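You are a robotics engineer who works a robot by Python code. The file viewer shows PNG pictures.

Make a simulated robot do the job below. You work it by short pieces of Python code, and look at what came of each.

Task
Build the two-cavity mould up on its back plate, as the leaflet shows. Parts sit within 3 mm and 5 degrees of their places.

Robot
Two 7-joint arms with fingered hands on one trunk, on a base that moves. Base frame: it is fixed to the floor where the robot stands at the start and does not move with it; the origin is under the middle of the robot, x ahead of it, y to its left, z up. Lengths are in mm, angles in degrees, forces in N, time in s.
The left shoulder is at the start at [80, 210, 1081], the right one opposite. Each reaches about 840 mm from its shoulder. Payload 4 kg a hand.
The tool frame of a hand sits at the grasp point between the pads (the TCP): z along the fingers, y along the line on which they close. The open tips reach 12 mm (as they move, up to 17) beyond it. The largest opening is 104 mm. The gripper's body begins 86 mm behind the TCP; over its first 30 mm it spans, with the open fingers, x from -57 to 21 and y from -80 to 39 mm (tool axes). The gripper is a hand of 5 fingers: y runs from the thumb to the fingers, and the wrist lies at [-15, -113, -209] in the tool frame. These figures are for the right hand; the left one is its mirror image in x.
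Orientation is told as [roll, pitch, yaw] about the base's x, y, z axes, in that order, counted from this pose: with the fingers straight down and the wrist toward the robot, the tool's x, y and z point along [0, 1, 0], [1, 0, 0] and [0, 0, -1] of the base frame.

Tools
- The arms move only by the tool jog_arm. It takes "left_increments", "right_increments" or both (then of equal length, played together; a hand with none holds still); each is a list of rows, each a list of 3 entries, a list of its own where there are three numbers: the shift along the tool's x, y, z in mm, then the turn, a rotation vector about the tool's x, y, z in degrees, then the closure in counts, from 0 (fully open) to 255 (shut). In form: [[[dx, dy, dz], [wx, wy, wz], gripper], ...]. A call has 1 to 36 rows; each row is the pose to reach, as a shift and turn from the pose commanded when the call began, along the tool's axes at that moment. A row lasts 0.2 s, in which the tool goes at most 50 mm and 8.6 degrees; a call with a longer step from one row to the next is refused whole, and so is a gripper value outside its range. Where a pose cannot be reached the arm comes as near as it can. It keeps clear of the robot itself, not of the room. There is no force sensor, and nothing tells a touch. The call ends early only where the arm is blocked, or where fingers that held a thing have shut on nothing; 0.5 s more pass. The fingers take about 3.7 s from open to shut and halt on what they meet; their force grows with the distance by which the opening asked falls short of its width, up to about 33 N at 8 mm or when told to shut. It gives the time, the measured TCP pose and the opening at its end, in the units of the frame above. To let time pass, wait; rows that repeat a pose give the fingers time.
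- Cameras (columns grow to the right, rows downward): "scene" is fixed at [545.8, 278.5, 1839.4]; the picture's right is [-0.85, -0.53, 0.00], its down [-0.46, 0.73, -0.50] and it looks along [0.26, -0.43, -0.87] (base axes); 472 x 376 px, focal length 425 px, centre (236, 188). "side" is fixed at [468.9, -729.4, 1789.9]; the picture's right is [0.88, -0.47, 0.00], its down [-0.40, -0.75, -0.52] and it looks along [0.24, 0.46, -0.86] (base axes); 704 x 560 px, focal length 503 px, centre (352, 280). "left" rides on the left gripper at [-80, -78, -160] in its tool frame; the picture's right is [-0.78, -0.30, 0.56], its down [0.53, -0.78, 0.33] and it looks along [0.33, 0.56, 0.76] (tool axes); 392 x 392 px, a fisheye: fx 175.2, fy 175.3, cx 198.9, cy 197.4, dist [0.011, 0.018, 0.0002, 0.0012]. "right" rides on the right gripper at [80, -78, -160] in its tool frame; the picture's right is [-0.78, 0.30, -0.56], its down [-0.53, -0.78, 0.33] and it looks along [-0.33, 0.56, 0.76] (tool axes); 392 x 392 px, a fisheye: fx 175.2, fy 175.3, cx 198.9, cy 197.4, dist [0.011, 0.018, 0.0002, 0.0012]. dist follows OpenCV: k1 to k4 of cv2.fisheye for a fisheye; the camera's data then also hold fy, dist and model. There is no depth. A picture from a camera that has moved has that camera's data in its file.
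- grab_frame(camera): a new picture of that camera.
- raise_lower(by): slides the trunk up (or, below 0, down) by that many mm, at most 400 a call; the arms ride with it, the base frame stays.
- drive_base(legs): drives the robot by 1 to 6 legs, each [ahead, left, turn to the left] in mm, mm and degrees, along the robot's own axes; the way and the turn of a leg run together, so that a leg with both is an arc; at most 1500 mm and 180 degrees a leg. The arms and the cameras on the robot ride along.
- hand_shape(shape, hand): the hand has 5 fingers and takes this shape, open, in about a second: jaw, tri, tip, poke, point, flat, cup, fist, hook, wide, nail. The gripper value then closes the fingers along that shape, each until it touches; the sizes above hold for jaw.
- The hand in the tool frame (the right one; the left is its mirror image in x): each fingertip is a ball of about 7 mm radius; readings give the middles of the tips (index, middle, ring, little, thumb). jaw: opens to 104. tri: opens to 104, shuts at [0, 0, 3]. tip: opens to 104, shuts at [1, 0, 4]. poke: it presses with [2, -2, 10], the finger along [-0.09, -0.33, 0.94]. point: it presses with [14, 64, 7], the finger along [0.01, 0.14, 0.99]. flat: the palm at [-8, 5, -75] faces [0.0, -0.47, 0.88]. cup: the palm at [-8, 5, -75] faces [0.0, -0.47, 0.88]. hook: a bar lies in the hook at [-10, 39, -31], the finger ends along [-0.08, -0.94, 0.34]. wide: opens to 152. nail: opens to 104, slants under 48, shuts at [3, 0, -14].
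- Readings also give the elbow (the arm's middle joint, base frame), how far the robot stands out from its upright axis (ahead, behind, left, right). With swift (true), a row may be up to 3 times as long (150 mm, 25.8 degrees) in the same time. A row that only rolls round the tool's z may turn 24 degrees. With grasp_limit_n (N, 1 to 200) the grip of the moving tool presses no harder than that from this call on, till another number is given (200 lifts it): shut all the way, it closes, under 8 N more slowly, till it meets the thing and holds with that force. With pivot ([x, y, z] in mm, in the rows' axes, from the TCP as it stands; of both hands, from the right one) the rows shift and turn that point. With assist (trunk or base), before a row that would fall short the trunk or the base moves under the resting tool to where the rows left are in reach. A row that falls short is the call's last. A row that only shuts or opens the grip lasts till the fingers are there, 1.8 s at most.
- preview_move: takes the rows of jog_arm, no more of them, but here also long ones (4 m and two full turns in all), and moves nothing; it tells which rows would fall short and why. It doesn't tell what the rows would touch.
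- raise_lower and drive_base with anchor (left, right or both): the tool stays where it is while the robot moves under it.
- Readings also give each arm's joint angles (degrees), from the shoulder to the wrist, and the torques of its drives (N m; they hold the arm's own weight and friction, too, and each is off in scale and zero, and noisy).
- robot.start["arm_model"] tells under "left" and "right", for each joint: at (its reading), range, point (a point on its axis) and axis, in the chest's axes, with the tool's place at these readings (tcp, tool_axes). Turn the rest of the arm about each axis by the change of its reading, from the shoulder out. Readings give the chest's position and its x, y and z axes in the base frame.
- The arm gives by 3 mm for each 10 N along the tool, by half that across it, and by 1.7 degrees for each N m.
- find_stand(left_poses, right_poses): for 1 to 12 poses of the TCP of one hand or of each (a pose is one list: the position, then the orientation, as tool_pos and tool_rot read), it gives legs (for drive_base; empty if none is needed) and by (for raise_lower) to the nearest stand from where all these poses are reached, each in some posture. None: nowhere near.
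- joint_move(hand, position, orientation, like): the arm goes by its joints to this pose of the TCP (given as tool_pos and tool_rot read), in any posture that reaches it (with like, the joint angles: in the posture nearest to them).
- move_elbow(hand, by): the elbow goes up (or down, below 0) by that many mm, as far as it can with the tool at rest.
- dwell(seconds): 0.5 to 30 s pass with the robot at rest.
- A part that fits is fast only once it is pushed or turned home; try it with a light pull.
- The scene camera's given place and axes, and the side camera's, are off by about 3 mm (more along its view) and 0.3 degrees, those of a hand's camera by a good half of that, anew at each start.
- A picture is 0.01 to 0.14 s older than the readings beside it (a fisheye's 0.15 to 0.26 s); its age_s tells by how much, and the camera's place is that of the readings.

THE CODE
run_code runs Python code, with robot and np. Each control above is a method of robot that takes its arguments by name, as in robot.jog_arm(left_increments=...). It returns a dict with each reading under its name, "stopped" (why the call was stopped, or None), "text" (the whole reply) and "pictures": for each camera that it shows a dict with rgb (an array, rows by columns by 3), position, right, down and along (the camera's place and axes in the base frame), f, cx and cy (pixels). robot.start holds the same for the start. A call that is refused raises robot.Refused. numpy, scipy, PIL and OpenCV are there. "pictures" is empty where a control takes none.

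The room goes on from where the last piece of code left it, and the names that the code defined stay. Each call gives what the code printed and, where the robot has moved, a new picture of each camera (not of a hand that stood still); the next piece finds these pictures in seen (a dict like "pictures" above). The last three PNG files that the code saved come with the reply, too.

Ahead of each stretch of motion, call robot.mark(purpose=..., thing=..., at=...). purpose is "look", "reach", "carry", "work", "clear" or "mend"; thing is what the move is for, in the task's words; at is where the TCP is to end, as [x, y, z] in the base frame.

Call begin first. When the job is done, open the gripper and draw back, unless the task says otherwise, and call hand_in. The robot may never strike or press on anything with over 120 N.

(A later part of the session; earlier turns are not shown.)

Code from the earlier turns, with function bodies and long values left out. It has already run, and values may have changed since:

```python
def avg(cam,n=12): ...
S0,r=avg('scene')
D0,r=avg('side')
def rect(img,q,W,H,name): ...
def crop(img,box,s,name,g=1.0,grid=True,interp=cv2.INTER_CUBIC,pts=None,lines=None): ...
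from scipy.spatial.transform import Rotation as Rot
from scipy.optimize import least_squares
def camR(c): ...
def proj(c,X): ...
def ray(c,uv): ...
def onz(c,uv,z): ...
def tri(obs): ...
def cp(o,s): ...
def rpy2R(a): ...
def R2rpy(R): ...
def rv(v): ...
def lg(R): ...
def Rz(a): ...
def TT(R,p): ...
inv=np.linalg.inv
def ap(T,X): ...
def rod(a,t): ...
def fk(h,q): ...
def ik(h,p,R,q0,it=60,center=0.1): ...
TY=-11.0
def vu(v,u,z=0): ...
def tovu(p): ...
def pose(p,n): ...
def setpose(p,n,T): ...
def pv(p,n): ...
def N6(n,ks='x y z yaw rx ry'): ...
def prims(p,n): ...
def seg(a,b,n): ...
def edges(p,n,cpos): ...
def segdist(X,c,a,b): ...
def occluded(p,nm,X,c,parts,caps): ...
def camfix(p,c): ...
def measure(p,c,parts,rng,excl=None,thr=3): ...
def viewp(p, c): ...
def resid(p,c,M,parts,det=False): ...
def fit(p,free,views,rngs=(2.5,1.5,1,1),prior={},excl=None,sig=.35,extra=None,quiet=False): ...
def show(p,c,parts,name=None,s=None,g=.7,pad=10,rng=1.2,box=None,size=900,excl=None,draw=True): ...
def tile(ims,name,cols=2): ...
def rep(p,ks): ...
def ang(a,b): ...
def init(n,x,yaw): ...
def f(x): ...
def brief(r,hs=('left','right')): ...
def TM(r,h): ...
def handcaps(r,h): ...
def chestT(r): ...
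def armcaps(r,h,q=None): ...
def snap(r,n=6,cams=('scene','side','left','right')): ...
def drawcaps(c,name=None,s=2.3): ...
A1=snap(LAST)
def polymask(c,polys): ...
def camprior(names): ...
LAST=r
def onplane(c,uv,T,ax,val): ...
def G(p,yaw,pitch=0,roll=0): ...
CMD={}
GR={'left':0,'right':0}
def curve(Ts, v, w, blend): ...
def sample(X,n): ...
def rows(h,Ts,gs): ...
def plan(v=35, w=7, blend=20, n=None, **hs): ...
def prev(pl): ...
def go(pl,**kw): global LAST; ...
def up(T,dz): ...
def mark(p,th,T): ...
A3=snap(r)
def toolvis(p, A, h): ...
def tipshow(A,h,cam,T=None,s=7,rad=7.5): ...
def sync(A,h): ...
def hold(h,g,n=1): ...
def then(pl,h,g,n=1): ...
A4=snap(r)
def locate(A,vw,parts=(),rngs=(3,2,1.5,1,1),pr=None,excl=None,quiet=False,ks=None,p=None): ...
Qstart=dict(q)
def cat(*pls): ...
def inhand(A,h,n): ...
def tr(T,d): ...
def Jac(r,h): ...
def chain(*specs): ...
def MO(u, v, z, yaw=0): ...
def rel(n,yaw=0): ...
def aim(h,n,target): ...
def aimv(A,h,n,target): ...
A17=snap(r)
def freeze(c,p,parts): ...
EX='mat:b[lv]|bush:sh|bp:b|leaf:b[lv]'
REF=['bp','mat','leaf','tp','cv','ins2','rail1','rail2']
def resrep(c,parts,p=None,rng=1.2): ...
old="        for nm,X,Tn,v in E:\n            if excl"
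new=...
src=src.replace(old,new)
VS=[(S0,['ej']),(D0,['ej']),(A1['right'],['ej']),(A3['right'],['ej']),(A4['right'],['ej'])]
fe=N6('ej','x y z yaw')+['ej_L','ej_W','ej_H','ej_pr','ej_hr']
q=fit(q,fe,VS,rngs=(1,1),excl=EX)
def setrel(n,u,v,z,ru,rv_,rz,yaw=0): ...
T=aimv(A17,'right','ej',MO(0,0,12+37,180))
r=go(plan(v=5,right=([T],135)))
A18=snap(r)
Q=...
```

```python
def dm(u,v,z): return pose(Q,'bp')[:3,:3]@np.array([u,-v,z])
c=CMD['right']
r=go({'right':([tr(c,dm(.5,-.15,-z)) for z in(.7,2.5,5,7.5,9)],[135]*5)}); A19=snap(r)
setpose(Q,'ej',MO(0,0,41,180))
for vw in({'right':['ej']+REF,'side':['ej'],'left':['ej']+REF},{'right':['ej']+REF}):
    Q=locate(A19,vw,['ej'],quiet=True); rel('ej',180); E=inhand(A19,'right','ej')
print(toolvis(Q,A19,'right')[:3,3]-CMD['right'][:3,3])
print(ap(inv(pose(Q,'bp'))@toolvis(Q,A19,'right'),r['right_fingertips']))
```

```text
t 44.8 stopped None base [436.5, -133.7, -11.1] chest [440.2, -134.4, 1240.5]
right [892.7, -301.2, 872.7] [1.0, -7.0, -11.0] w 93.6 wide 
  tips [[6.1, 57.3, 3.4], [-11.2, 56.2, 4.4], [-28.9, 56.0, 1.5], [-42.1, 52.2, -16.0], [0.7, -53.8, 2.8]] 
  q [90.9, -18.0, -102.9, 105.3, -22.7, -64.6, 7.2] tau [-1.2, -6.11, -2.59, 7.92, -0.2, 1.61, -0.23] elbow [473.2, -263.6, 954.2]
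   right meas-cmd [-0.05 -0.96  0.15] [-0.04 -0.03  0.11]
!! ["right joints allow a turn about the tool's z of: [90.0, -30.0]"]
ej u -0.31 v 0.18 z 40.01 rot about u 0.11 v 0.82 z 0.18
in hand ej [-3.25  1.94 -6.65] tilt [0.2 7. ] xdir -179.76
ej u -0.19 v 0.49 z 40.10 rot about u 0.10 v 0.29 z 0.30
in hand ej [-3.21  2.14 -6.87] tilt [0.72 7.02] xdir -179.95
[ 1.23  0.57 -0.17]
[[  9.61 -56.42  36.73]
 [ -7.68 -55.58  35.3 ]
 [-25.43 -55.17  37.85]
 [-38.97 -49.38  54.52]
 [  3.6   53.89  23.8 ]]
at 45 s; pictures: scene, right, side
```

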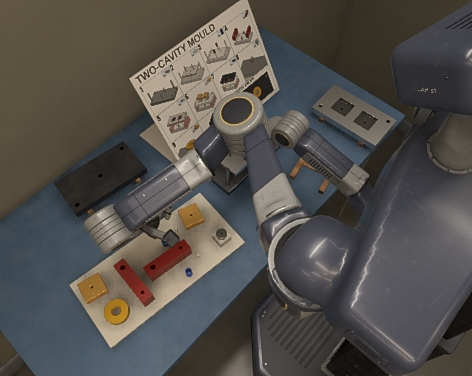

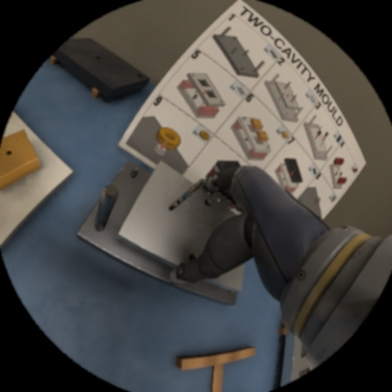

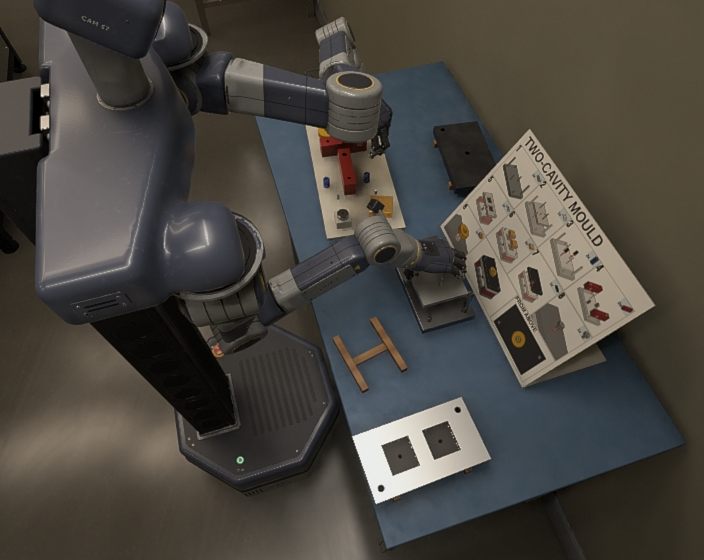

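```python
c=CMD['right']; T=tr(c,dm(.1,-.4,-16.5))
pl=plan(v=6,right=([T],135)); 
r=go(pl)
mark('clear','ejector plate',T)
r=go({'right':([T]*4,[92,84,76,62])}); A20=snap(r)
setpose(Q,'ej',MO(0,0,12,180))
Q=locate(A20,{'right':['ej']+REF,'side':['ej'],'left':['ej']+REF},['ej'],quiet=True); rel('ej',180)
tile([show(Q,A20[c],['ej','bp'],size=620,excl=EX,pad=3) for c in('right','left','side')],'a.png',3)
```

```text
t 46.1 stopped None base [436.4, -133.7, -11.1] chest [440.2, -133.8, 1241.6]
right [893.7, -300.7, 856.6] [1.0, -6.9, -10.9] w 93.6 wide 
  tips [[6.8, 56.2, 2.4], [-11.7, 54.3, 4.5], [-28.9, 56.0, 1.5], [-42.1, 52.2, -16.0], [0.0, -55.0, 3.0]] 
  q [89.3, -16.4, -101.4, 103.1, -22.1, -62.0, 8.9] tau [-0.97, -4.99, -1.85, 7.91, -0.35, 1.96, -0.19] elbow [470.9, -274.0, 954.2]
   right meas-cmd [ 1.32 -0.63  0.55] [-0.02  0.07  0.21]
!! ["right joints allow a turn about the tool's z of: [80.0, -30.0]"]
t 48.0 stopped None base [436.5, -133.7, -11.1] chest [440.3, -133.8, 1241.6]
right [894.2, -301.1, 856.7] [1.0, -7.0, -10.9] w 114.5 wide 
  tips [[6.0, 63.6, -0.3], [-10.8, 63.0, 1.6], [-28.6, 64.7, -3.7], [-43.0, 61.9, -22.9], [0.0, -64.6, -0.9]] 
  q [89.4, -16.4, -101.4, 103.0, -22.1, -61.9, 8.8] tau [-1.34, -4.64, -1.83, 6.06, -0.19, 0.97, -0.27] elbow [470.9, -274.0, 954.2]
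   right meas-cmd [ 1.82 -1.03  0.65] [-0.04 -0.03  0.21]
!! ["right joints allow a turn about the tool's z of: [80.0, -30.0]"]
ej u -0.14 v -0.03 z 11.67 rot about u -0.06 v 0.05 z -0.24
at 48 s; pictures: scene, right, side, a.png
```

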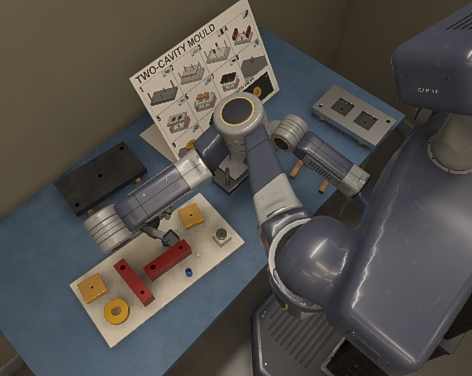

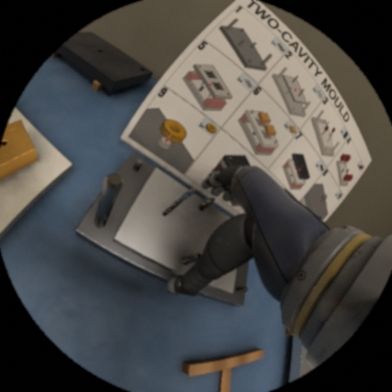

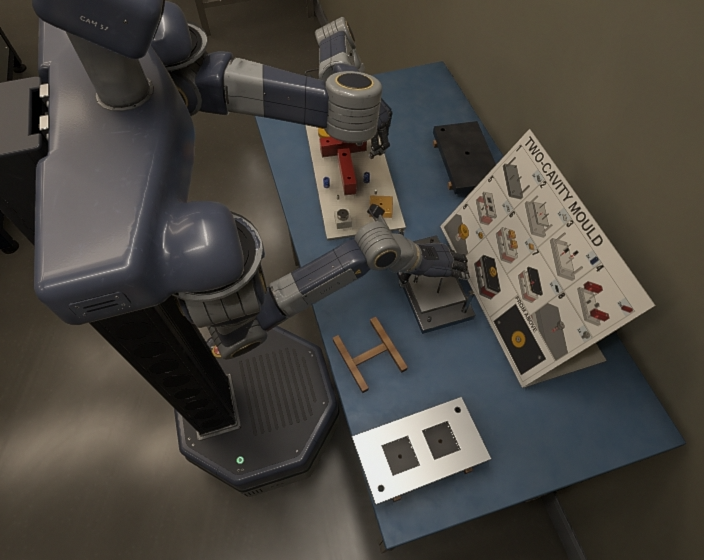

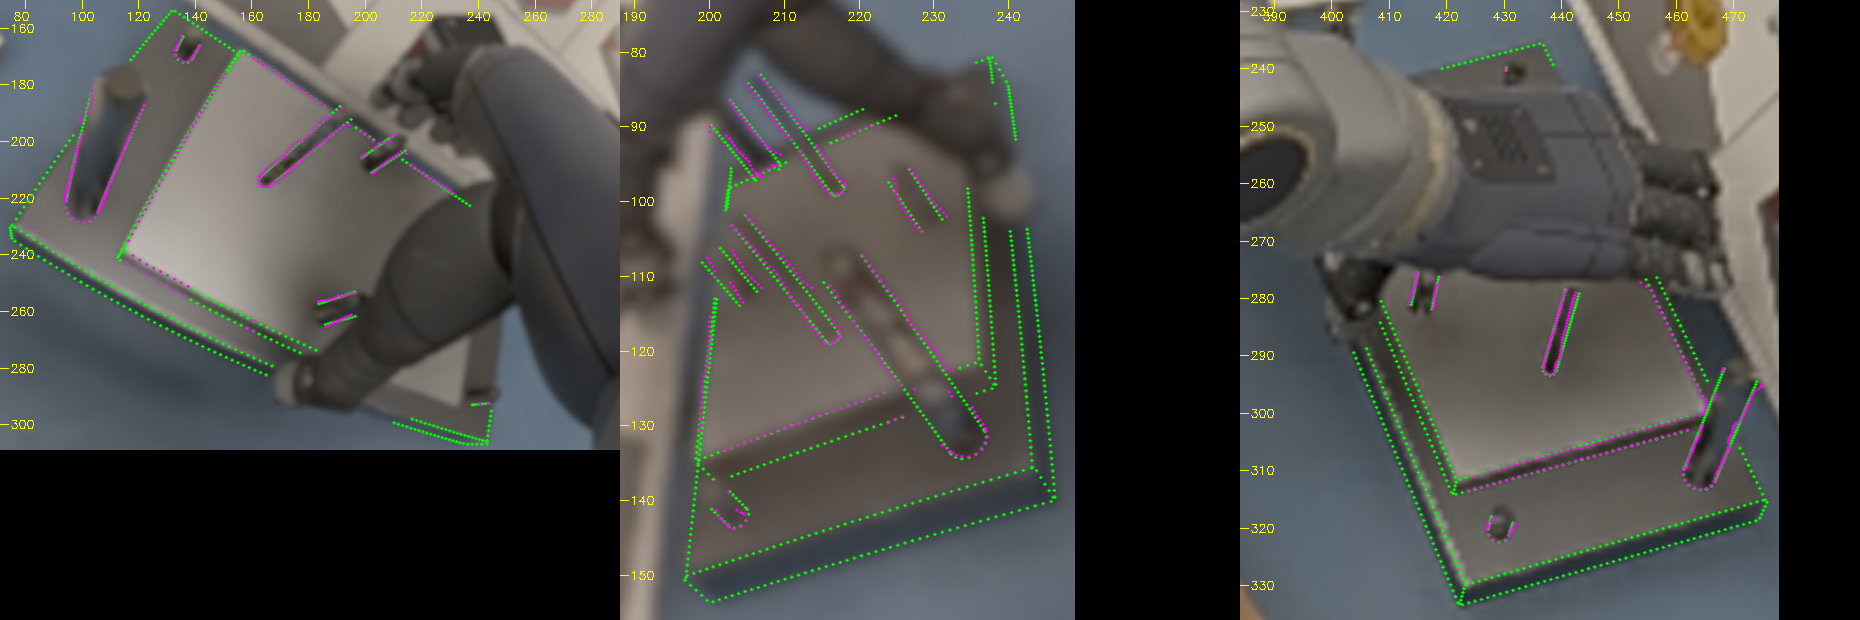

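```python
REF=['bp','ej','mat','leaf','tp','cv','ins2','ins1','rail1','rail2']
Q['sl_H']=25.5
Q=locate(A20,{'left':['sl1','sl2']+REF,'side':['sl1','sl2']},['sl1','sl2'],ks='x y z')
sync(A20,'left');sync(A20,'right')
Ts=G([Q['sl1.x'],Q['sl1.y'],849.5],-75)@TT(np.eye(3),[0,-1.2,0])
Tw=G(vu(850,-360,935),TY+70)
pl=plan(v=30,blend=12,right=([tr(CMD['right'],vu(-3,0,100)),Tw],58),left=([up(Ts,30),Ts],170))
prev(pl); mark('reach','blue sleeve',Ts)
r=go(pl); A21=snap(r)
Q=locate(A21,{'left':['sl1']+REF,'side':['sl1'],'right':REF},[]); E=inhand(A21,'left','sl1')
```

```text
fit n [1996, 121] rms px [0.157, 0.218]
  sl1 [915.96  24.1  855.09   0.     0.     0.  ] sd [0.16 0.12 0.35 0.   0.   0.  ]
  sl2 [819.59  57.72 854.67   0.     0.     0.  ] sd [0.11 0.13 0.39 0.   0.   0.  ]
  L20 [ 2.    0.08 -0.77  0.11  0.07 -0.11] sd [0.11 0.09 0.05 0.01 0.01 0.02]
  tool left [910.99  22.02 949.94] [  0.16  -0.34 -74.95] vis-cmd [ 0.04  1.58 -0.16] [-0.29 -0.24  0.05]
right hand would fall short: row 7, 8, 9, 10, 11, 12, 13, 14, 15, 16 (row 7: joint 1 at its end (1 is at the shoulder); short by 7.0 mm and 2.0 degrees; another posture of the arm reaches the last pose; with assist the robot looks for a place from which the rows are in reach)
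left fingertips at the last pose, as now bent (base frame): [[914.0, -2.0, 845.0], [932.0, 3.0, 846.0], [939.0, 37.0, 904.0], [950.0, 41.0, 911.0], [910.0, 48.0, 846.0]]
right fingertips at the last pose, as now bent (base frame): [[791.0, -459.0, 936.0], [806.0, -468.0, 935.0], [821.0, -476.0, 939.0], [832.0, -486.0, 959.0], [730.0, -573.0, 937.0]]
t 50.7 stopped None base [436.5, -133.7, -11.1] chest [440.4, -133.7, 1241.9]
right [860.6, -348.7, 954.1] [0.0, -5.5, 3.9] w 118.9 wide 
  tips [[6.3, 64.3, -1.5], [-11.4, 65.8, -0.6], [-26.8, 65.5, -4.8], [-43.6, 62.4, -24.5], [-0.5, -66.2, -1.0]] 
  q [106.2, -47.4, -90.6, 119.6, -18.2, -82.5, -49.7] tau [-1.67, -8.7, -3.87, 3.81, 0.67, 0.57, -0.23] elbow [557.8, -149.8, 1037.5]
left [913.1, 24.4, 906.5] [0.1, -0.3, -74.8] w 33.3 tri 
  tips [[-9.0, 24.1, 4.0], [9.1, 24.7, 4.5], [24.6, -6.8, -55.0], [36.8, -8.0, -62.1], [0.2, -24.7, 3.7]] 
  q [-22.8, 84.7, 111.8, 96.1, -58.5, -98.4, -142.6] tau [0.82, 12.16, -3.86, 0.59, 0.53, -0.63, 0.04] elbow [793.7, -123.9, 1221.0]
   right meas-cmd [ 94.91 166.87  19.1 ] [  2.98  -4.88 -55.06]
   left meas-cmd [-2.55 -0.86 57.  ] [-0.26 -0.17  0.2 ]
!! ['right hand out of reach, approached as far as the arm can: row 7 (row 7: joint 1 at its end (1 is at the shoulder); short by 7.0 mm and 2.0 degrees)', "left joints allow a turn about the tool's z of: [50.0, -80.0]", "right joints allow a turn about the tool's z of: [100.0, 0.0]"]
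fit n [1954, 61, 1713] rms px [0.168, 0.223, 0.144]
  L21 [ 1.34 -0.55 -0.66 -0.04  0.07 -0.15] sd [0.08 0.07 0.04 0.01 0.01 0.02]
  R21 [ 0.78  0.12  1.61 -0.11 -0.05 -0.03] sd [0.11 0.09 0.05 0.01 0.01 0.02]
  tool left [912.06  24.44 906.38] [  0.17  -0.36 -74.93] vis-cmd [-3.59 -0.81 56.88] [-0.31 -0.26  0.07]
  tool right [ 861.62 -346.51  952.14] [-0.03 -5.45  4.02] vis-cmd [ 95.93 169.06  17.14] [  2.93  -4.85 -54.94]
in hand sl1 [ 3.52  1.02 51.31] tilt [0.17 0.36] xdir 15.07
at 51 s; pictures: scene, right, left, side
```

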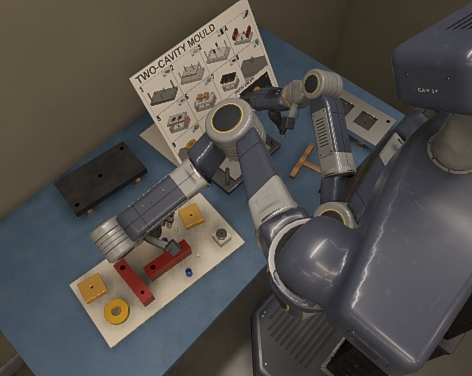

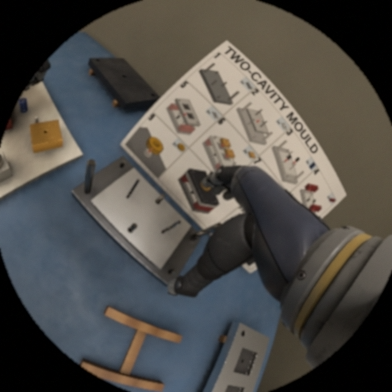

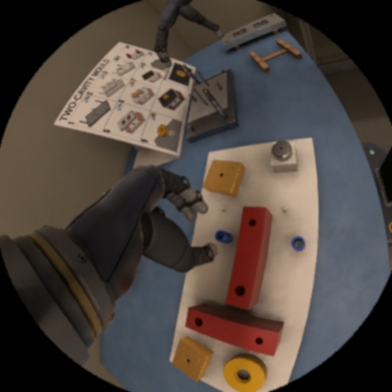

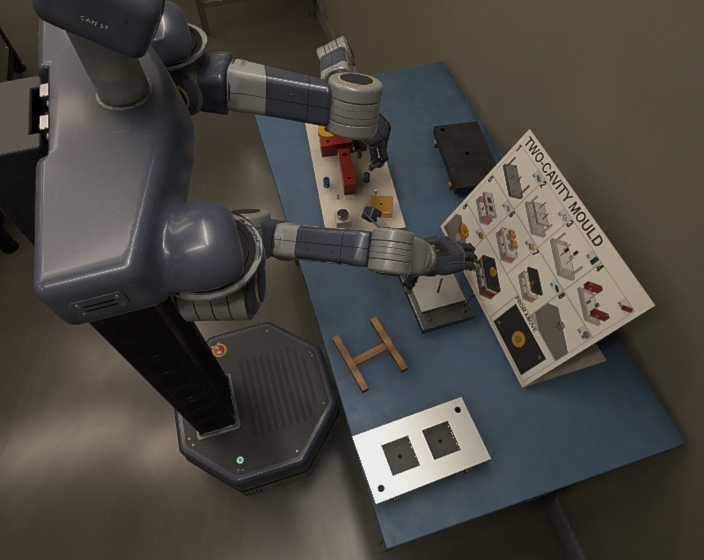

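```python
_go=go
def go(pl,check=True,**kw):
    if check:
        r=robot.preview_move(**{h+'_increments':rows(h,*a) for h,a in pl.items()})
        if 'every row is in reach' not in r['text']: print(r['text']); raise RuntimeError('not in reach')
    return _go(pl,**kw)
for h in CMD: CMD[h]=toolvis(Q,A21,h)
def ikw(h,T,q0,r=None,center=.1,it=100):
    Tc=inv(chestT(r or LAST))@T; return ik(h,Tc[:3,3],Tc[:3,:3],q0,it,center)
def jpath(h,q1,r=None):
    r=r or LAST; q0=np.array(r[h+'_joint angles']); Tc=chestT(r)
    for t in np.linspace(0,1,11):
        p,R,Ps,As=fk(h,q0+(q1-q0)*t); T=Tc@TT(R,p); tp_=ap(T,r[h+'_fingertips'])
        print(tovu(T[:3,3]).round(0),R2rpy(T[:3,:3]).round(0),'lowest tip %.0f'%tp_[:,2].min(),'leaf %.0f'%ap(inv(pose(Q,'leaf')),tp_)[:,2].min(),'elbow',tovu(ap(Tc,Ps[3])).round(0))
Tw=G(vu(850,-370,950),TY+70)
for q0 in([85,48,-87,115,88,-98,-70],[70,50,-80,100,70,-90,-50],[90,20,-100,100,40,-90,-70]):
    q,e,mg,Ps=ikw('right',Tw,q0,center=0); print(q,e,mg); jpath('right',q)
```

```text
[ 83.96  54.12 -72.86  94.67  88.52 -91.95 -64.5 ] 2.2075614128255808e-13 23.041079708883814
[ 910. -175.  956.] [-0. -6.  4.] lowest tip 951 leaf 107 elbow [ 577.  -39. 1039.]
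[ 903. -172.  925.] [-2. -5. 12.] lowest tip 920 leaf 97 elbow [ 559.  -75. 1004.]
[ 892. -176.  896.] [-2. -4. 19.] lowest tip 892 leaf 92 elbow [ 543. -118.  976.]
[ 879. -188.  871.] [-2. -3. 26.] lowest tip 869 leaf 91 elbow [ 530. -165.  956.]
[ 866. -208.  853.] [-2. -1. 32.] lowest tip 853 leaf 95 elbow [ 520. -216.  945.]
[ 854. -234.  844.] [-1. -0. 38.] lowest tip 844 leaf 102 elbow [ 514. -269.  943.]
[ 845. -263.  844.] [-0.  1. 43.] lowest tip 844 leaf 111 elbow [ 512. -322.  950.]
[ 841. -294.  855.] [ 0.  1. 47.] lowest tip 854 leaf 122 elbow [ 514. -373.  966.]
[ 840. -324.  876.] [ 1.  1. 51.] lowest tip 876 leaf 135 elbow [ 520. -420.  991.]
[ 843. -350.  908.] [ 1.  1. 55.] lowest tip 908 leaf 151 elbow [ 529. -462. 1023.]
[ 850. -370.  950.] [ 0.  0. 59.] lowest tip 951 leaf 169 elbow [ 541. -496. 1062.]
[ 83.07  52.   -70.26  94.67  86.45 -94.18 -64.59] 2.023567867261514e-13 20.817103016066042
[ 910. -175.  956.] [-0. -6.  4.] lowest tip 951 leaf 107 elbow [ 577.  -39. 1039.]
[ 902. -171.  924.] [-1. -5. 12.] lowest tip 920 leaf 97 elbow [ 559.  -74. 1004.]
[ 890. -176.  894.] [-2. -3. 19.] lowest tip 891 leaf 93 elbow [ 543. -115.  977.]
[ 876. -188.  869.] [-1. -2. 26.] lowest tip 868 leaf 92 elbow [ 530. -162.  957.]
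[ 862. -208.  851.] [-1. -1. 32.] lowest tip 851 leaf 96 elbow [ 520. -212.  945.]
[ 851. -234.  842.] [-0.  0. 37.] lowest tip 842 leaf 103 elbow [ 515. -263.  942.]
[ 842. -264.  843.] [ 1.  1. 42.] lowest tip 842 leaf 112 elbow [ 513. -315.  948.]
[ 838. -295.  854.] [ 1.  1. 47.] lowest tip 853 leaf 122 elbow [ 515. -365.  963.]
[ 839. -325.  876.] [ 1.  1. 51.] lowest tip 875 leaf 135 elbow [ 522. -412.  986.]
[ 843. -351.  908.] [ 1.  1. 55.] lowest tip 908 leaf 151 elbow [ 532. -454. 1016.]
[ 850. -370.  950.] [-0. -0. 59.] lowest tip 951 leaf 169 elbow [ 544. -489. 1053.]
[  76.42   42.4   -55.76   94.66   76.21 -104.82  -66.24] 9.393422086856219e-14 10.17842335402618
[ 910. -175.  956.] [-0. -6.  4.] lowest tip 951 leaf 107 elbow [ 577.  -39. 1039.]
[ 894. -169.  918.] [ 0. -3. 12.] lowest tip 916 leaf 100 elbow [ 558.  -69. 1008.]
[ 875. -174.  885.] [ 1. -1. 19.] lowest tip 885 leaf 98 elbow [ 542. -106.  982.]
[ 857. -188.  858.] [ 2.  1. 25.] lowest tip 857 leaf 100 elbow [ 529. -147.  962.]
[ 842. -209.  840.] [ 3.  3. 30.] lowest tip 837 leaf 105 elbow [ 520. -191.  949.]
[ 830. -236.  832.] [ 4.  4. 35.] lowest tip 828 leaf 111 elbow [ 516. -237.  943.]
[ 824. -267.  835.] [ 5.  4. 40.] lowest tip 830 leaf 118 elbow [ 517. -284.  944.]
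[ 824. -298.  848.] [ 5.  4. 44.] lowest tip 843 leaf 127 elbow [ 523. -330.  951.]
[ 829. -327.  872.] [ 4.  3. 49.] lowest tip 868 leaf 138 elbow [ 533. -373.  966.]
[ 838. -352.  906.] [ 2.  2. 54.] lowest tip 905 leaf 151 elbow [ 547. -413.  987.]
[ 850. -370.  950.] [ 0.  0. 59.] lowest tip 951 leaf 169 elbow [ 564. -449. 1014.]
at 51 s; pictures: none, as the robot has not moved
```

```python
def pv_(h,Ts,g=None):
    r=robot.preview_move(**{h+'_increments':rows(h,Ts,[GR[h]]*len(Ts))}); return r['text'].split('\n')[0][:330]
Tcv=G([678.6,-600.5,838],81.3,-8)
c=CMD['right']
for nm,Ts in [('a',[G(vu(915,-330,952),TY+10),Tw,Tcv]),('b',[G(vu(915,-420,952),TY+10),G(vu(850,-400,950),TY+70),Tcv]),('c',[G(vu(930,-300,952),TY+45),Tw,Tcv]),('d',[G(vu(915,-300,952),TY+70),Tw,Tcv]),('e',[G(vu(920,-360,945),TY+80),Tcv])]:
    print(nm,pv_('right',Ts))
def selfmotion(h,q,sgn,n=40):
    q=np.array(q,float); p,R,Ps,As=fk(h,q); prevn=None; Tc=chestT(LAST)
    for i in range(n):
        pp,RR,Ps,As=fk(h,q); J=np.vstack([np.cross(As,pp-Ps).T,200*As.T]); nv=np.linalg.svd(J)[2][-1]
        nv*=np.sign(nv[1])*sgn if prevn is None else np.sign(nv@prevn); prevn=nv
        if i%3==0: print(q.round(0),tovu(ap(Tc,Ps[3])).round(0))
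        q=q+5*nv
        for k in range(3):
            pp,RR,Ps,As=fk(h,q); J=np.vstack([np.cross(As,pp-Ps).T,200*As.T]); q+=np.degrees(np.linalg.pinv(J)@np.r_[p-pp,200*Rot.from_matrix(R@RR.T).as_rotvec()])
selfmotion('right',LAST['right_joint angles'],1)
```

```text
a right hand would fall short: row 1, 2, 3 (row 1: joint 1 at its end (1 is at the shoulder); short by 153.0 mm and 8.0 degrees; another posture of the arm reaches the last pose; with assist the robot looks for a place from which the rows are in reach)
b right hand would fall short: row 1, 2, 3 (row 1: joint 1 at its end (1 is at the shoulder); short by 244.0 mm and 7.0 degrees; another posture of the arm reaches the last pose; with assist the robot looks for a place from which the rows are in reach)
c right hand would fall short: row 1, 2, 3 (row 1: joint 1 at its end (1 is at the shoulder); short by 125.0 mm and 31.0 degrees; another posture of the arm reaches the last pose; with assist the robot looks for a place from which the rows are in reach)
d right hand would fall short: row 1, 2, 3 (row 1: joint 1 at its end (1 is at the shoulder); short by 124.0 mm and 55.0 degrees; another posture of the arm reaches the last pose; with assist the robot looks for a place from which the rows are in reach)
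e right hand would fall short: row 1, 2 (row 1: joint 1 at its end (1 is at the shoulder); short by 184.0 mm and 65.0 degrees; another posture of the arm reaches the last pose; with assist the robot looks for a place from which the rows are in reach)
[106. -47. -91. 120. -18. -82. -50.] [ 577.  -39. 1039.]
[107. -38. -97. 120. -14. -85. -41.] [ 570.  -75. 1005.]
[ 110.  -30. -104.  120.   -9.  -87.  -32.] [ 566. -113.  980.]
[ 115.  -23. -113.  120.   -6.  -88.  -25.] [ 564. -149.  963.]
[ 122.  -18. -123.  120.   -2.  -88.  -20.] [ 565. -178.  954.]
[ 131.  -15. -134.  120.   -0.  -88.  -16.] [ 566. -199.  949.]
[ 141.  -13. -145.  120.    1.  -88.  -13.] [ 567. -215.  946.]
[ 150.  -12. -156.  120.    3.  -88.  -10.] [ 568. -228.  945.]
[ 160.  -11. -167.  120.    4.  -88.   -8.] [ 569. -239.  944.]
[ 170.  -11. -177.  120.    5.  -88.   -6.] [ 570. -249.  944.]
[ 180.  -11. -188.  120.    6.  -88.   -4.] [ 572. -259.  944.]
[ 190.  -11. -199.  120.    7.  -87.   -2.] [ 573. -270.  945.]
[ 200.  -12. -210.  120.    8.  -87.   -0.] [ 575. -282.  946.]
[ 210.  -14. -221.  120.   10.  -87.    2.] [ 578. -296.  947.]
at 51 s; pictures: scene, side
```

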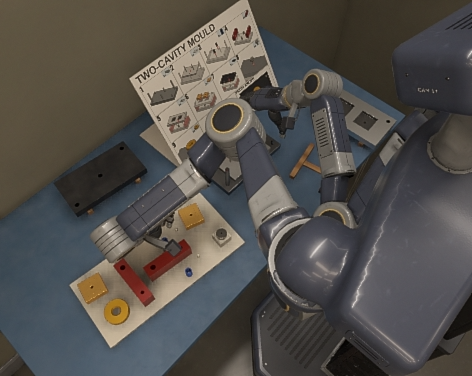

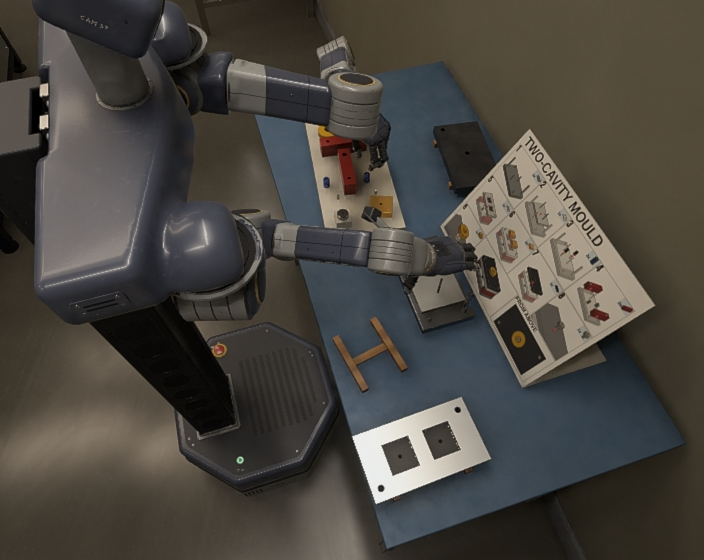

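```python
def jstats(h,q0,q1):
    Tc=chestT(LAST); lo=1e9;lf=1e9
    for t in np.linspace(0,1,9):
        p,R,Ps,As=fk(h,q0+(q1-q0)*t); tp_=ap(Tc@TT(R,p),LAST[h+'_fingertips']); lo=min(lo,tp_[:,2].min()); lf=min(lf,ap(inv(pose(Q,'leaf')),tp_)[:,2].min())
    return round(lo),round(lf)
q0=np.array(LAST['right_joint angles'])
for v,u,z,y in[(900,-300,1000,20),(900,-330,980,35),(880,-350,1000,45),(900,-250,980,20)]:
    for qs in([30,15,-30,110,20,-100,-20],[60,15,-70,110,20,-100,-20],[70,30,-80,110,50,-100,-30]):
        q,e,mg,Ps=ikw('right',G(vu(v,u,z),TY+y,-5),qs,center=0.02); print((v,u,z,y),q.round(0),'%.1f %.0f'%(e,mg),jstats('right',q0,q))
```

```text
(900, -300, 1000, 20) [ 52.  25. -34. 119.  37. -98. -16.] 0.0 17 (860, 107)
(900, -300, 1000, 20) [ 70.  34. -57. 119.  45. -90.  -7.] 0.0 25 (890, 106)
(900, -300, 1000, 20) [ 74.  39. -64. 119.  48. -86.  -3.] 0.0 28 (896, 104)
(900, -330, 980, 35) [ 61.  29. -37. 109.  52. -98. -35.] 0.0 17 (844, 105)
(900, -330, 980, 35) [ 74.  36. -55. 109.  60. -89. -29.] 0.0 26 (869, 98)
(900, -330, 980, 35) [ 78.  39. -61. 109.  63. -86. -28.] 0.0 29 (873, 95)
(880, -350, 1000, 45) [ 73.  39. -47. 105.  69. -98. -40.] 0.0 17 (856, 101)
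(880, -350, 1000, 45) [ 80.  45. -59. 105.  75. -91. -37.] 0.0 24 (868, 96)
(880, -350, 1000, 45) [ 82.  48. -62. 105.  78. -88. -37.] 0.0 25 (871, 94)
(900, -250, 980, 20) [ 40.  18. -32. 121.  27. -95. -14.] 0.0 20 (857, 107)
(900, -250, 980, 20) [ 63.  26. -59. 121.  34. -89.  -4.] 0.0 26 (892, 107)
(900, -250, 980, 20) [ 69.  32. -69. 121.  37. -85.   2.] 0.0 26 (901, 107)
at 51 s; pictures: none, as the robot has not moved
```

```python
Tc=chestT(LAST); tipsR=np.array(LAST['right_fingertips'])
def cost(q,Td,q2min):
    o=[]
    for t in np.linspace(.1,1,10):
        p,R,Ps,As=fk('right',q0+(q-q0)*t); T=Tc@TT(R,p); tp_=ap(T,tipsR); o+=[5*max(0,940-tp_[:,2].min()),5*max(0,70-ap(inv(pose(Q,'leaf')),tp_)[:,2].min())]
    return np.r_[o,(T[:3,3]-Td[:3,3])*.5,2*lg(T[:3,:3]@Td[:3,:3].T),10*max(0,q2min-q[1]),10*max(0,q[0]-75)]
for q2min in(20,35,50):
    q=least_squares(cost,[60,35,-70,120,30,-90,0],args=(G(vu(900,-260,980),TY+35,-4),q2min)).x; print(q.round(0)); jpath('right',q)
    if q2min==35: qm=q
```

```text
[  71.  115. -124.  124.   33.   -8.   66.]
[ 910. -175.  956.] [-0. -6.  4.] lowest tip 951 leaf 107 elbow [ 577.  -39. 1039.]
[ 924. -209.  951.] [ -8. -10.   1.] lowest tip 940 leaf 97 elbow [ 549. -102.  985.]
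[ 938. -227.  956.] [-14. -16.   3.] lowest tip 939 leaf 93 elbow [ 527. -179.  952.]
[ 947. -232.  964.] [-18. -21.   7.] lowest tip 941 leaf 95 elbow [ 514. -265.  943.]
[ 950. -227.  970.] [-20. -25.  13.] lowest tip 943 leaf 101 elbow [ 512. -350.  958.]
[ 944. -218.  972.] [-20. -27.  19.] lowest tip 943 leaf 110 elbow [ 519. -428.  996.]
[ 931. -211.  969.] [-18. -26.  24.] lowest tip 941 leaf 120 elbow [ 535. -491. 1055.]
[ 913. -212.  965.] [-14. -23.  28.] lowest tip 940 leaf 130 elbow [ 556. -534. 1129.]
[ 895. -222.  965.] [ -9. -19.  29.] lowest tip 944 leaf 141 elbow [ 577. -552. 1212.]
[ 879. -239.  972.] [ -5. -14.  27.] lowest tip 957 leaf 152 elbow [ 595. -545. 1298.]
[ 868. -259.  990.] [-2. -9. 24.] lowest tip 981 leaf 164 elbow [ 604. -515. 1379.]
[  71.  115. -124.  124.   33.   -8.   66.]
[ 910. -175.  956.] [-0. -6.  4.] lowest tip 951 leaf 107 elbow [ 577.  -39. 1039.]
[ 924. -209.  951.] [ -8. -10.   1.] lowest tip 940 leaf 97 elbow [ 549. -102.  985.]
[ 938. -227.  956.] [-14. -16.   3.] lowest tip 939 leaf 93 elbow [ 527. -179.  952.]
[ 947. -232.  964.] [-18. -21.   7.] lowest tip 941 leaf 95 elbow [ 514. -265.  943.]
[ 950. -227.  970.] [-20. -25.  13.] lowest tip 943 leaf 101 elbow [ 512. -350.  958.]
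[ 944. -218.  972.] [-20. -27.  19.] lowest tip 943 leaf 110 elbow [ 519. -428.  996.]
[ 931. -211.  969.] [-18. -26.  24.] lowest tip 941 leaf 120 elbow [ 535. -491. 1055.]
[ 913. -212.  965.] [-14. -23.  28.] lowest tip 940 leaf 130 elbow [ 556. -534. 1129.]
[ 895. -222.  965.] [ -9. -19.  29.] lowest tip 944 leaf 141 elbow [ 577. -552. 1212.]
[ 879. -239.  972.] [ -5. -14.  27.] lowest tip 957 leaf 152 elbow [ 595. -545. 1298.]
[ 868. -259.  990.] [-2. -9. 24.] lowest tip 981 leaf 164 elbow [ 604. -515. 1379.]
[  71.  115. -124.  124.   33.   -8.   66.]
[ 910. -175.  956.] [-0. -6.  4.] lowest tip 951 leaf 107 elbow [ 577.  -39. 1039.]
[ 924. -209.  951.] [ -8. -10.   1.] lowest tip 940 leaf 97 elbow [ 549. -102.  985.]
[ 938. -227.  956.] [-14. -16.   3.] lowest tip 939 leaf 93 elbow [ 527. -179.  952.]
[ 947. -232.  964.] [-18. -21.   7.] lowest tip 941 leaf 95 elbow [ 514. -265.  943.]
[ 950. -227.  970.] [-20. -25.  13.] lowest tip 943 leaf 101 elbow [ 512. -350.  958.]
[ 944. -218.  972.] [-20. -27.  19.] lowest tip 943 leaf 110 elbow [ 519. -428.  996.]
[ 931. -211.  969.] [-18. -26.  24.] lowest tip 941 leaf 120 elbow [ 535. -491. 1055.]
[ 913. -212.  965.] [-14. -23.  28.] lowest tip 940 leaf 130 elbow [ 556. -534. 1129.]
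[ 895. -222.  965.] [ -9. -19.  29.] lowest tip 944 leaf 141 elbow [ 577. -552. 1212.]
[ 879. -239.  972.] [ -5. -14.  27.] lowest tip 957 leaf 152 elbow [ 595. -545. 1298.]
[ 868. -259.  990.] [-2. -9. 24.] lowest tip 981 leaf 164 elbow [ 604. -515. 1379.]
at 51 s; pictures: none, as the robot has not moved
```

```python
qw,e,mg,Ps=ikw('right',Tw,[85,55,-80,95,88,-90,-64],center=0)
def cost2(q):
    o=[]
    for a,b in((q0,q),(q,qw)):
        for t in np.linspace(.1,1,10):
            p,R,Ps,As=fk('right',a+(b-a)*t); T=Tc@TT(R,p); tp_=ap(T,tipsR); o+=[5*max(0,(945 if a is q0 else 935)-tp_[:,2].min()),5*max(0,70-ap(inv(pose(Q,'leaf')),tp_)[:,2].min())]
    p,R,Ps,As=fk('right',q); T=Tc@TT(R,p)
    return np.r_[o,q-(q0+qw)/2,R2rpy(T[:3,:3])[:2]]
qm=least_squares(cost2,(q0+qw)/2).x; print(qm,qw); jpath('right',qm); jpath('right',qw,{**LAST,'right_joint angles':qm})
```

```text
[ 95.55  10.65 -80.52 137.81  47.23 -95.2  -46.35] [ 84.78  56.52 -75.62  94.67  90.81 -89.46 -64.48]
[ 910. -175.  956.] [-0. -6.  4.] lowest tip 951 leaf 107 elbow [ 577.  -39. 1039.]
[ 904. -183.  954.] [-1. -7.  6.] lowest tip 946 leaf 112 elbow [ 568.  -59. 1018.]
[ 898. -191.  953.] [-2. -9.  8.] lowest tip 944 leaf 119 elbow [558. -81. 999.]
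[ 891. -198.  956.] [ -3. -10.  11.] lowest tip 945 leaf 128 elbow [ 549. -105.  983.]
[ 884. -204.  960.] [ -5. -12.  15.] lowest tip 948 leaf 138 elbow [ 541. -131.  969.]
[ 876. -209.  966.] [ -6. -13.  18.] lowest tip 953 leaf 149 elbow [ 533. -158.  958.]
[ 867. -212.  974.] [ -8. -13.  23.] lowest tip 959 leaf 163 elbow [ 527. -187.  950.]
[ 857. -213.  982.] [-10. -14.  28.] lowest tip 967 leaf 178 elbow [ 521. -216.  945.]
[ 845. -213.  990.] [-12. -14.  33.] lowest tip 976 leaf 194 elbow [ 516. -246.  942.]
[ 832. -212.  998.] [-14. -13.  38.] lowest tip 985 leaf 212 elbow [ 513. -276.  943.]
[ 817. -210. 1006.] [-16. -12.  44.] lowest tip 994 leaf 232 elbow [ 510. -306.  947.]
[ 817. -210. 1006.] [-16. -12.  44.] lowest tip 994 leaf 232 elbow [ 510. -306.  947.]
[ 817. -218.  988.] [-14.  -9.  47.] lowest tip 979 leaf 221 elbow [ 509. -330.  952.]
[ 818. -228.  972.] [-12.  -7.  50.] lowest tip 966 leaf 213 elbow [ 509. -353.  959.]
[ 818. -241.  959.] [-10.  -5.  53.] lowest tip 954 leaf 205 elbow [ 510. -376.  968.]
[ 819. -255.  948.] [-8. -3. 55.] lowest tip 945 leaf 199 elbow [ 512. -398.  978.]
[ 821. -272.  940.] [-6. -2. 57.] lowest tip 939 leaf 193 elbow [ 515. -419.  990.]
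[ 824. -290.  935.] [-4. -1. 58.] lowest tip 935 leaf 187 elbow [ 518. -439. 1004.]
[ 828. -309.  934.] [-3. -0. 59.] lowest tip 934 leaf 182 elbow [ 522. -457. 1019.]
[ 834. -329.  936.] [-1. -0. 59.] lowest tip 936 leaf 177 elbow [ 527. -474. 1036.]
[ 841. -349.  941.] [-0.  0. 59.] lowest tip 942 leaf 173 elbow [ 532. -490. 1054.]
[ 850. -370.  950.] [-0.  0. 59.] lowest tip 951 leaf 169 elbow [ 538. -504. 1073.]
at 51 s; pictures: none, as the robot has not moved
```

```python
def jmove(h,T,like):
    global LAST
    r=robot.joint_move(hand=h,position=[float(x) for x in T[:3,3]],orientation=[float(x) for x in R2rpy(T[:3,:3])],like=[float(x) for x in like]); LAST=r; CMD[h]=T.copy(); brief(r,[h]); return r
p,R,_,_=fk('right',qm); Tm=Tc@TT(R,p)
mark('clear','ejector plate',Tw)
r=jmove('right',Tm,qm)
Tw=G(vu(850,-360,935),TY+70)
print(pv_('right',[Tw,Tcv]))
```

```text
t 54.9 stopped None base [436.5, -133.7, -11.1] chest [438.6, -134.5, 1239.9]
right [761.5, -363.1, 1004.5] [-15.8, -11.4, 44.1] w 118.9 wide 
  tips [[6.3, 64.3, -1.5], [-11.4, 65.8, -0.6], [-26.8, 65.5, -4.8], [-43.6, 62.4, -24.5], [-0.5, -66.2, -1.0]] 
  q [96.4, 48.9, -96.6, 138.4, 58.0, -64.9, -22.4] tau [-1.05, 3.79, 2.79, 2.94, -0.01, 1.06, -0.23] elbow [388.0, -564.9, 1047.5]
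every row is in reach
at 55 s; pictures: scene, right, side
```

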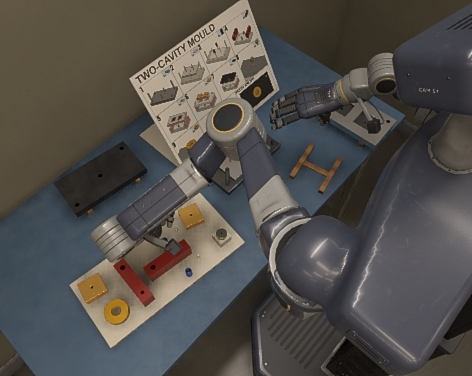

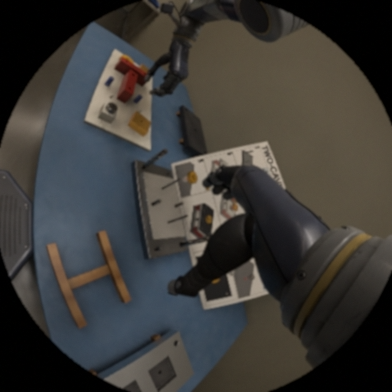

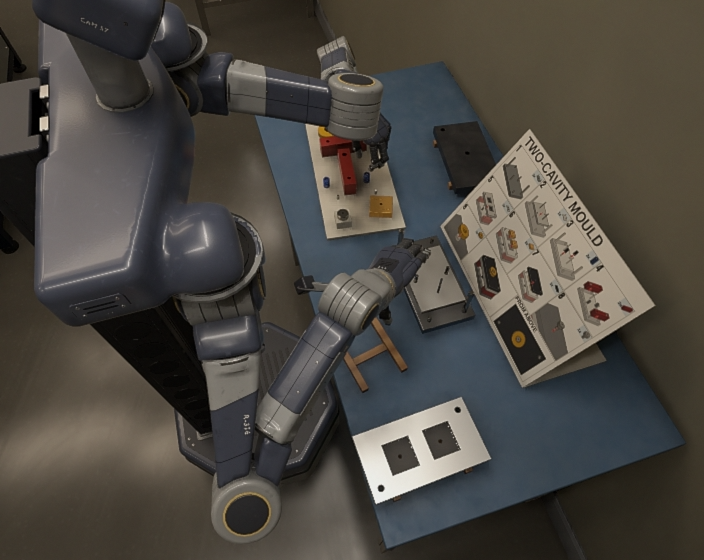

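```python
Tw=G(vu(875,-370,905),TY+65)
mark('reach','blue sleeve',Ts)
r=go(plan(v=30,blend=8,right=([Tw],58),left=([up(Ts,25),Ts],170))); A22=snap(r)
Q=locate(A22,{'left':['sl1']+REF,'right':REF},[]); E=inhand(A22,'left','sl1')
```

```text
Traceback (most recent call last):
  File "code52", line 3, in <module>
    mark('reach','blue sleeve',Ts)
    ~~~~^^^^^^^^^^^^^^^^^^^^^^^^^^
  File "code16", line 2, in mark
    def mark(p,th,T): robot.mark(purpose=p,thing=th,at=[round(float(x),1) for x in T[:3,3]])
                                                                                   ~^^^^^^
TypeError: list indices must be integers or slices, not tuple
at 55 s; pictures: none, as the robot has not moved
```

```python
Tsl=G([Q['sl1.x'],Q['sl1.y'],849.5],-75)@TT(np.eye(3),[0,-1.2,0])
mark('reach','blue sleeve',Tsl)
r=go(plan(v=30,blend=8,right=([Tw],58),left=([up(Tsl,25),Tsl],170))); A22=snap(r)
Q=locate(A22,{'left':['sl1']+REF,'right':REF},[]); E=inhand(A22,'left','sl1')
```

```text
t 57.8 stopped None base [436.5, -133.7, -11.1] chest [438.9, -135.0, 1239.8]
right [789.3, -530.4, 906.0] [-0.1, -0.2, 54.0] w 118.9 wide 
  tips [[6.3, 64.3, -1.5], [-11.4, 65.8, -0.6], [-26.8, 65.5, -4.8], [-43.6, 62.4, -24.5], [-0.5, -66.2, -1.0]] 
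  q [84.0, 60.0, -86.3, 90.0, 92.9, -75.4, -64.4] tau [-1.25, 9.02, 4.89, 2.78, 0.73, 0.41, -0.27] elbow [432.4, -609.7, 1091.0]
left [917.6, 23.5, 849.9] [-0.2, 0.0, -75.0] w 34.4 tri 
  tips [[-9.0, 24.1, 4.0], [9.1, 24.7, 4.5], [24.6, -6.8, -55.0], [36.8, -8.0, -62.1], [-0.1, -26.5, 2.5]] 
  q [-20.6, 78.1, 116.4, 89.3, -53.6, -93.3, -143.4] tau [1.04, 11.57, -3.81, 1.37, 0.5, -0.62, 0.02] elbow [796.1, -113.4, 1188.1]
   right meas-cmd [ 0.98 -0.24  1.  ] [ 0.1 -0.2 -0. ]
   left meas-cmd [ 1.95 -1.76  0.4 ] [-0.05  0.19  0.  ]
!! ["left joints allow a turn about the tool's z of: [60.0, -360.0]", "right joints allow a turn about the tool's z of: [140.0, -130.0]"]
fit n [1607, 1632] rms px [0.218, 0.191]
  L22 [ 0.95 -0.68  0.08  0.05 -0.   -0.1 ] sd [0.07 0.07 0.03 0.01 0.01 0.02]
  R22 [ 0.25 -0.54  0.92  0.04 -0.    0.01] sd [0.09 0.08 0.05 0.01 0.01 0.01]
  tool left [916.38  23.85 849.62] [ -0.08   0.   -75.01] vis-cmd [ 0.73 -1.41  0.12] [-0.02  0.08 -0.01]
  tool right [ 788.49 -529.44  904.45] [-0.01 -0.15 54.08] vis-cmd [ 0.17  0.72 -0.55] [ 0.12 -0.1   0.08]
in hand sl1 [-0.35 -0.35 -5.47] tilt [-0.08 -0.  ] xdir 14.99
at 58 s; pictures: scene, right, left, side
```

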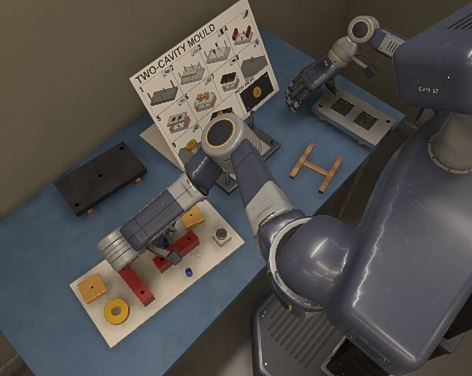

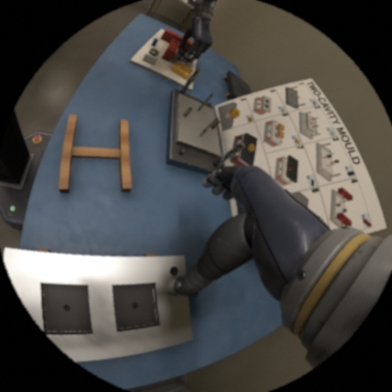

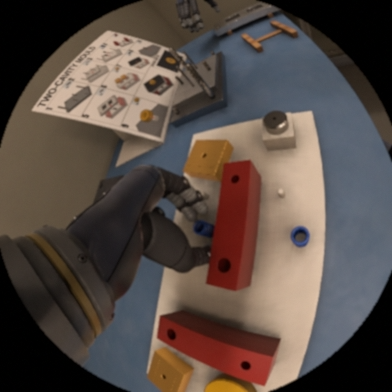

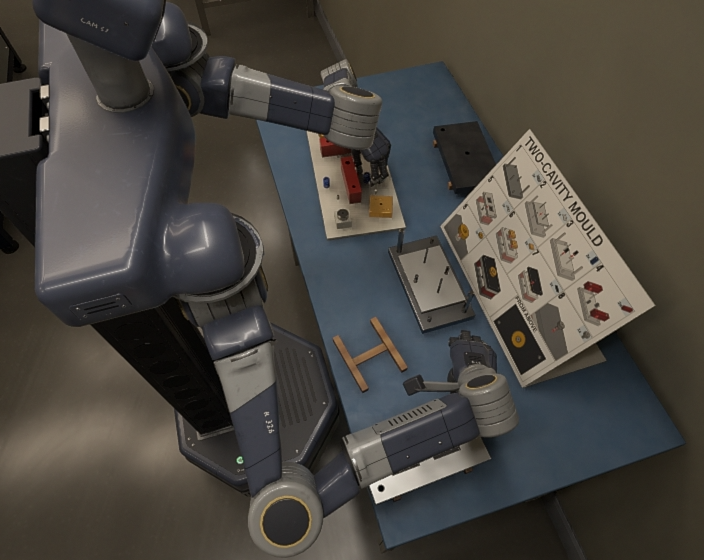

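```python
tile([show(Q,A22[c],['rail1','rail2','sl1','sl2','ins2'],size=620,excl=EX,pad=8,rng=0) for c in('left','side','scene')]+[show(Q,A21[c],['rail1','rail2','sl1','sl2','ins2'],size=620,excl=EX,pad=8,rng=0) for c in('left','side','scene')],'a.png',3)
```

```text
at 58 s; pictures: a.png
```

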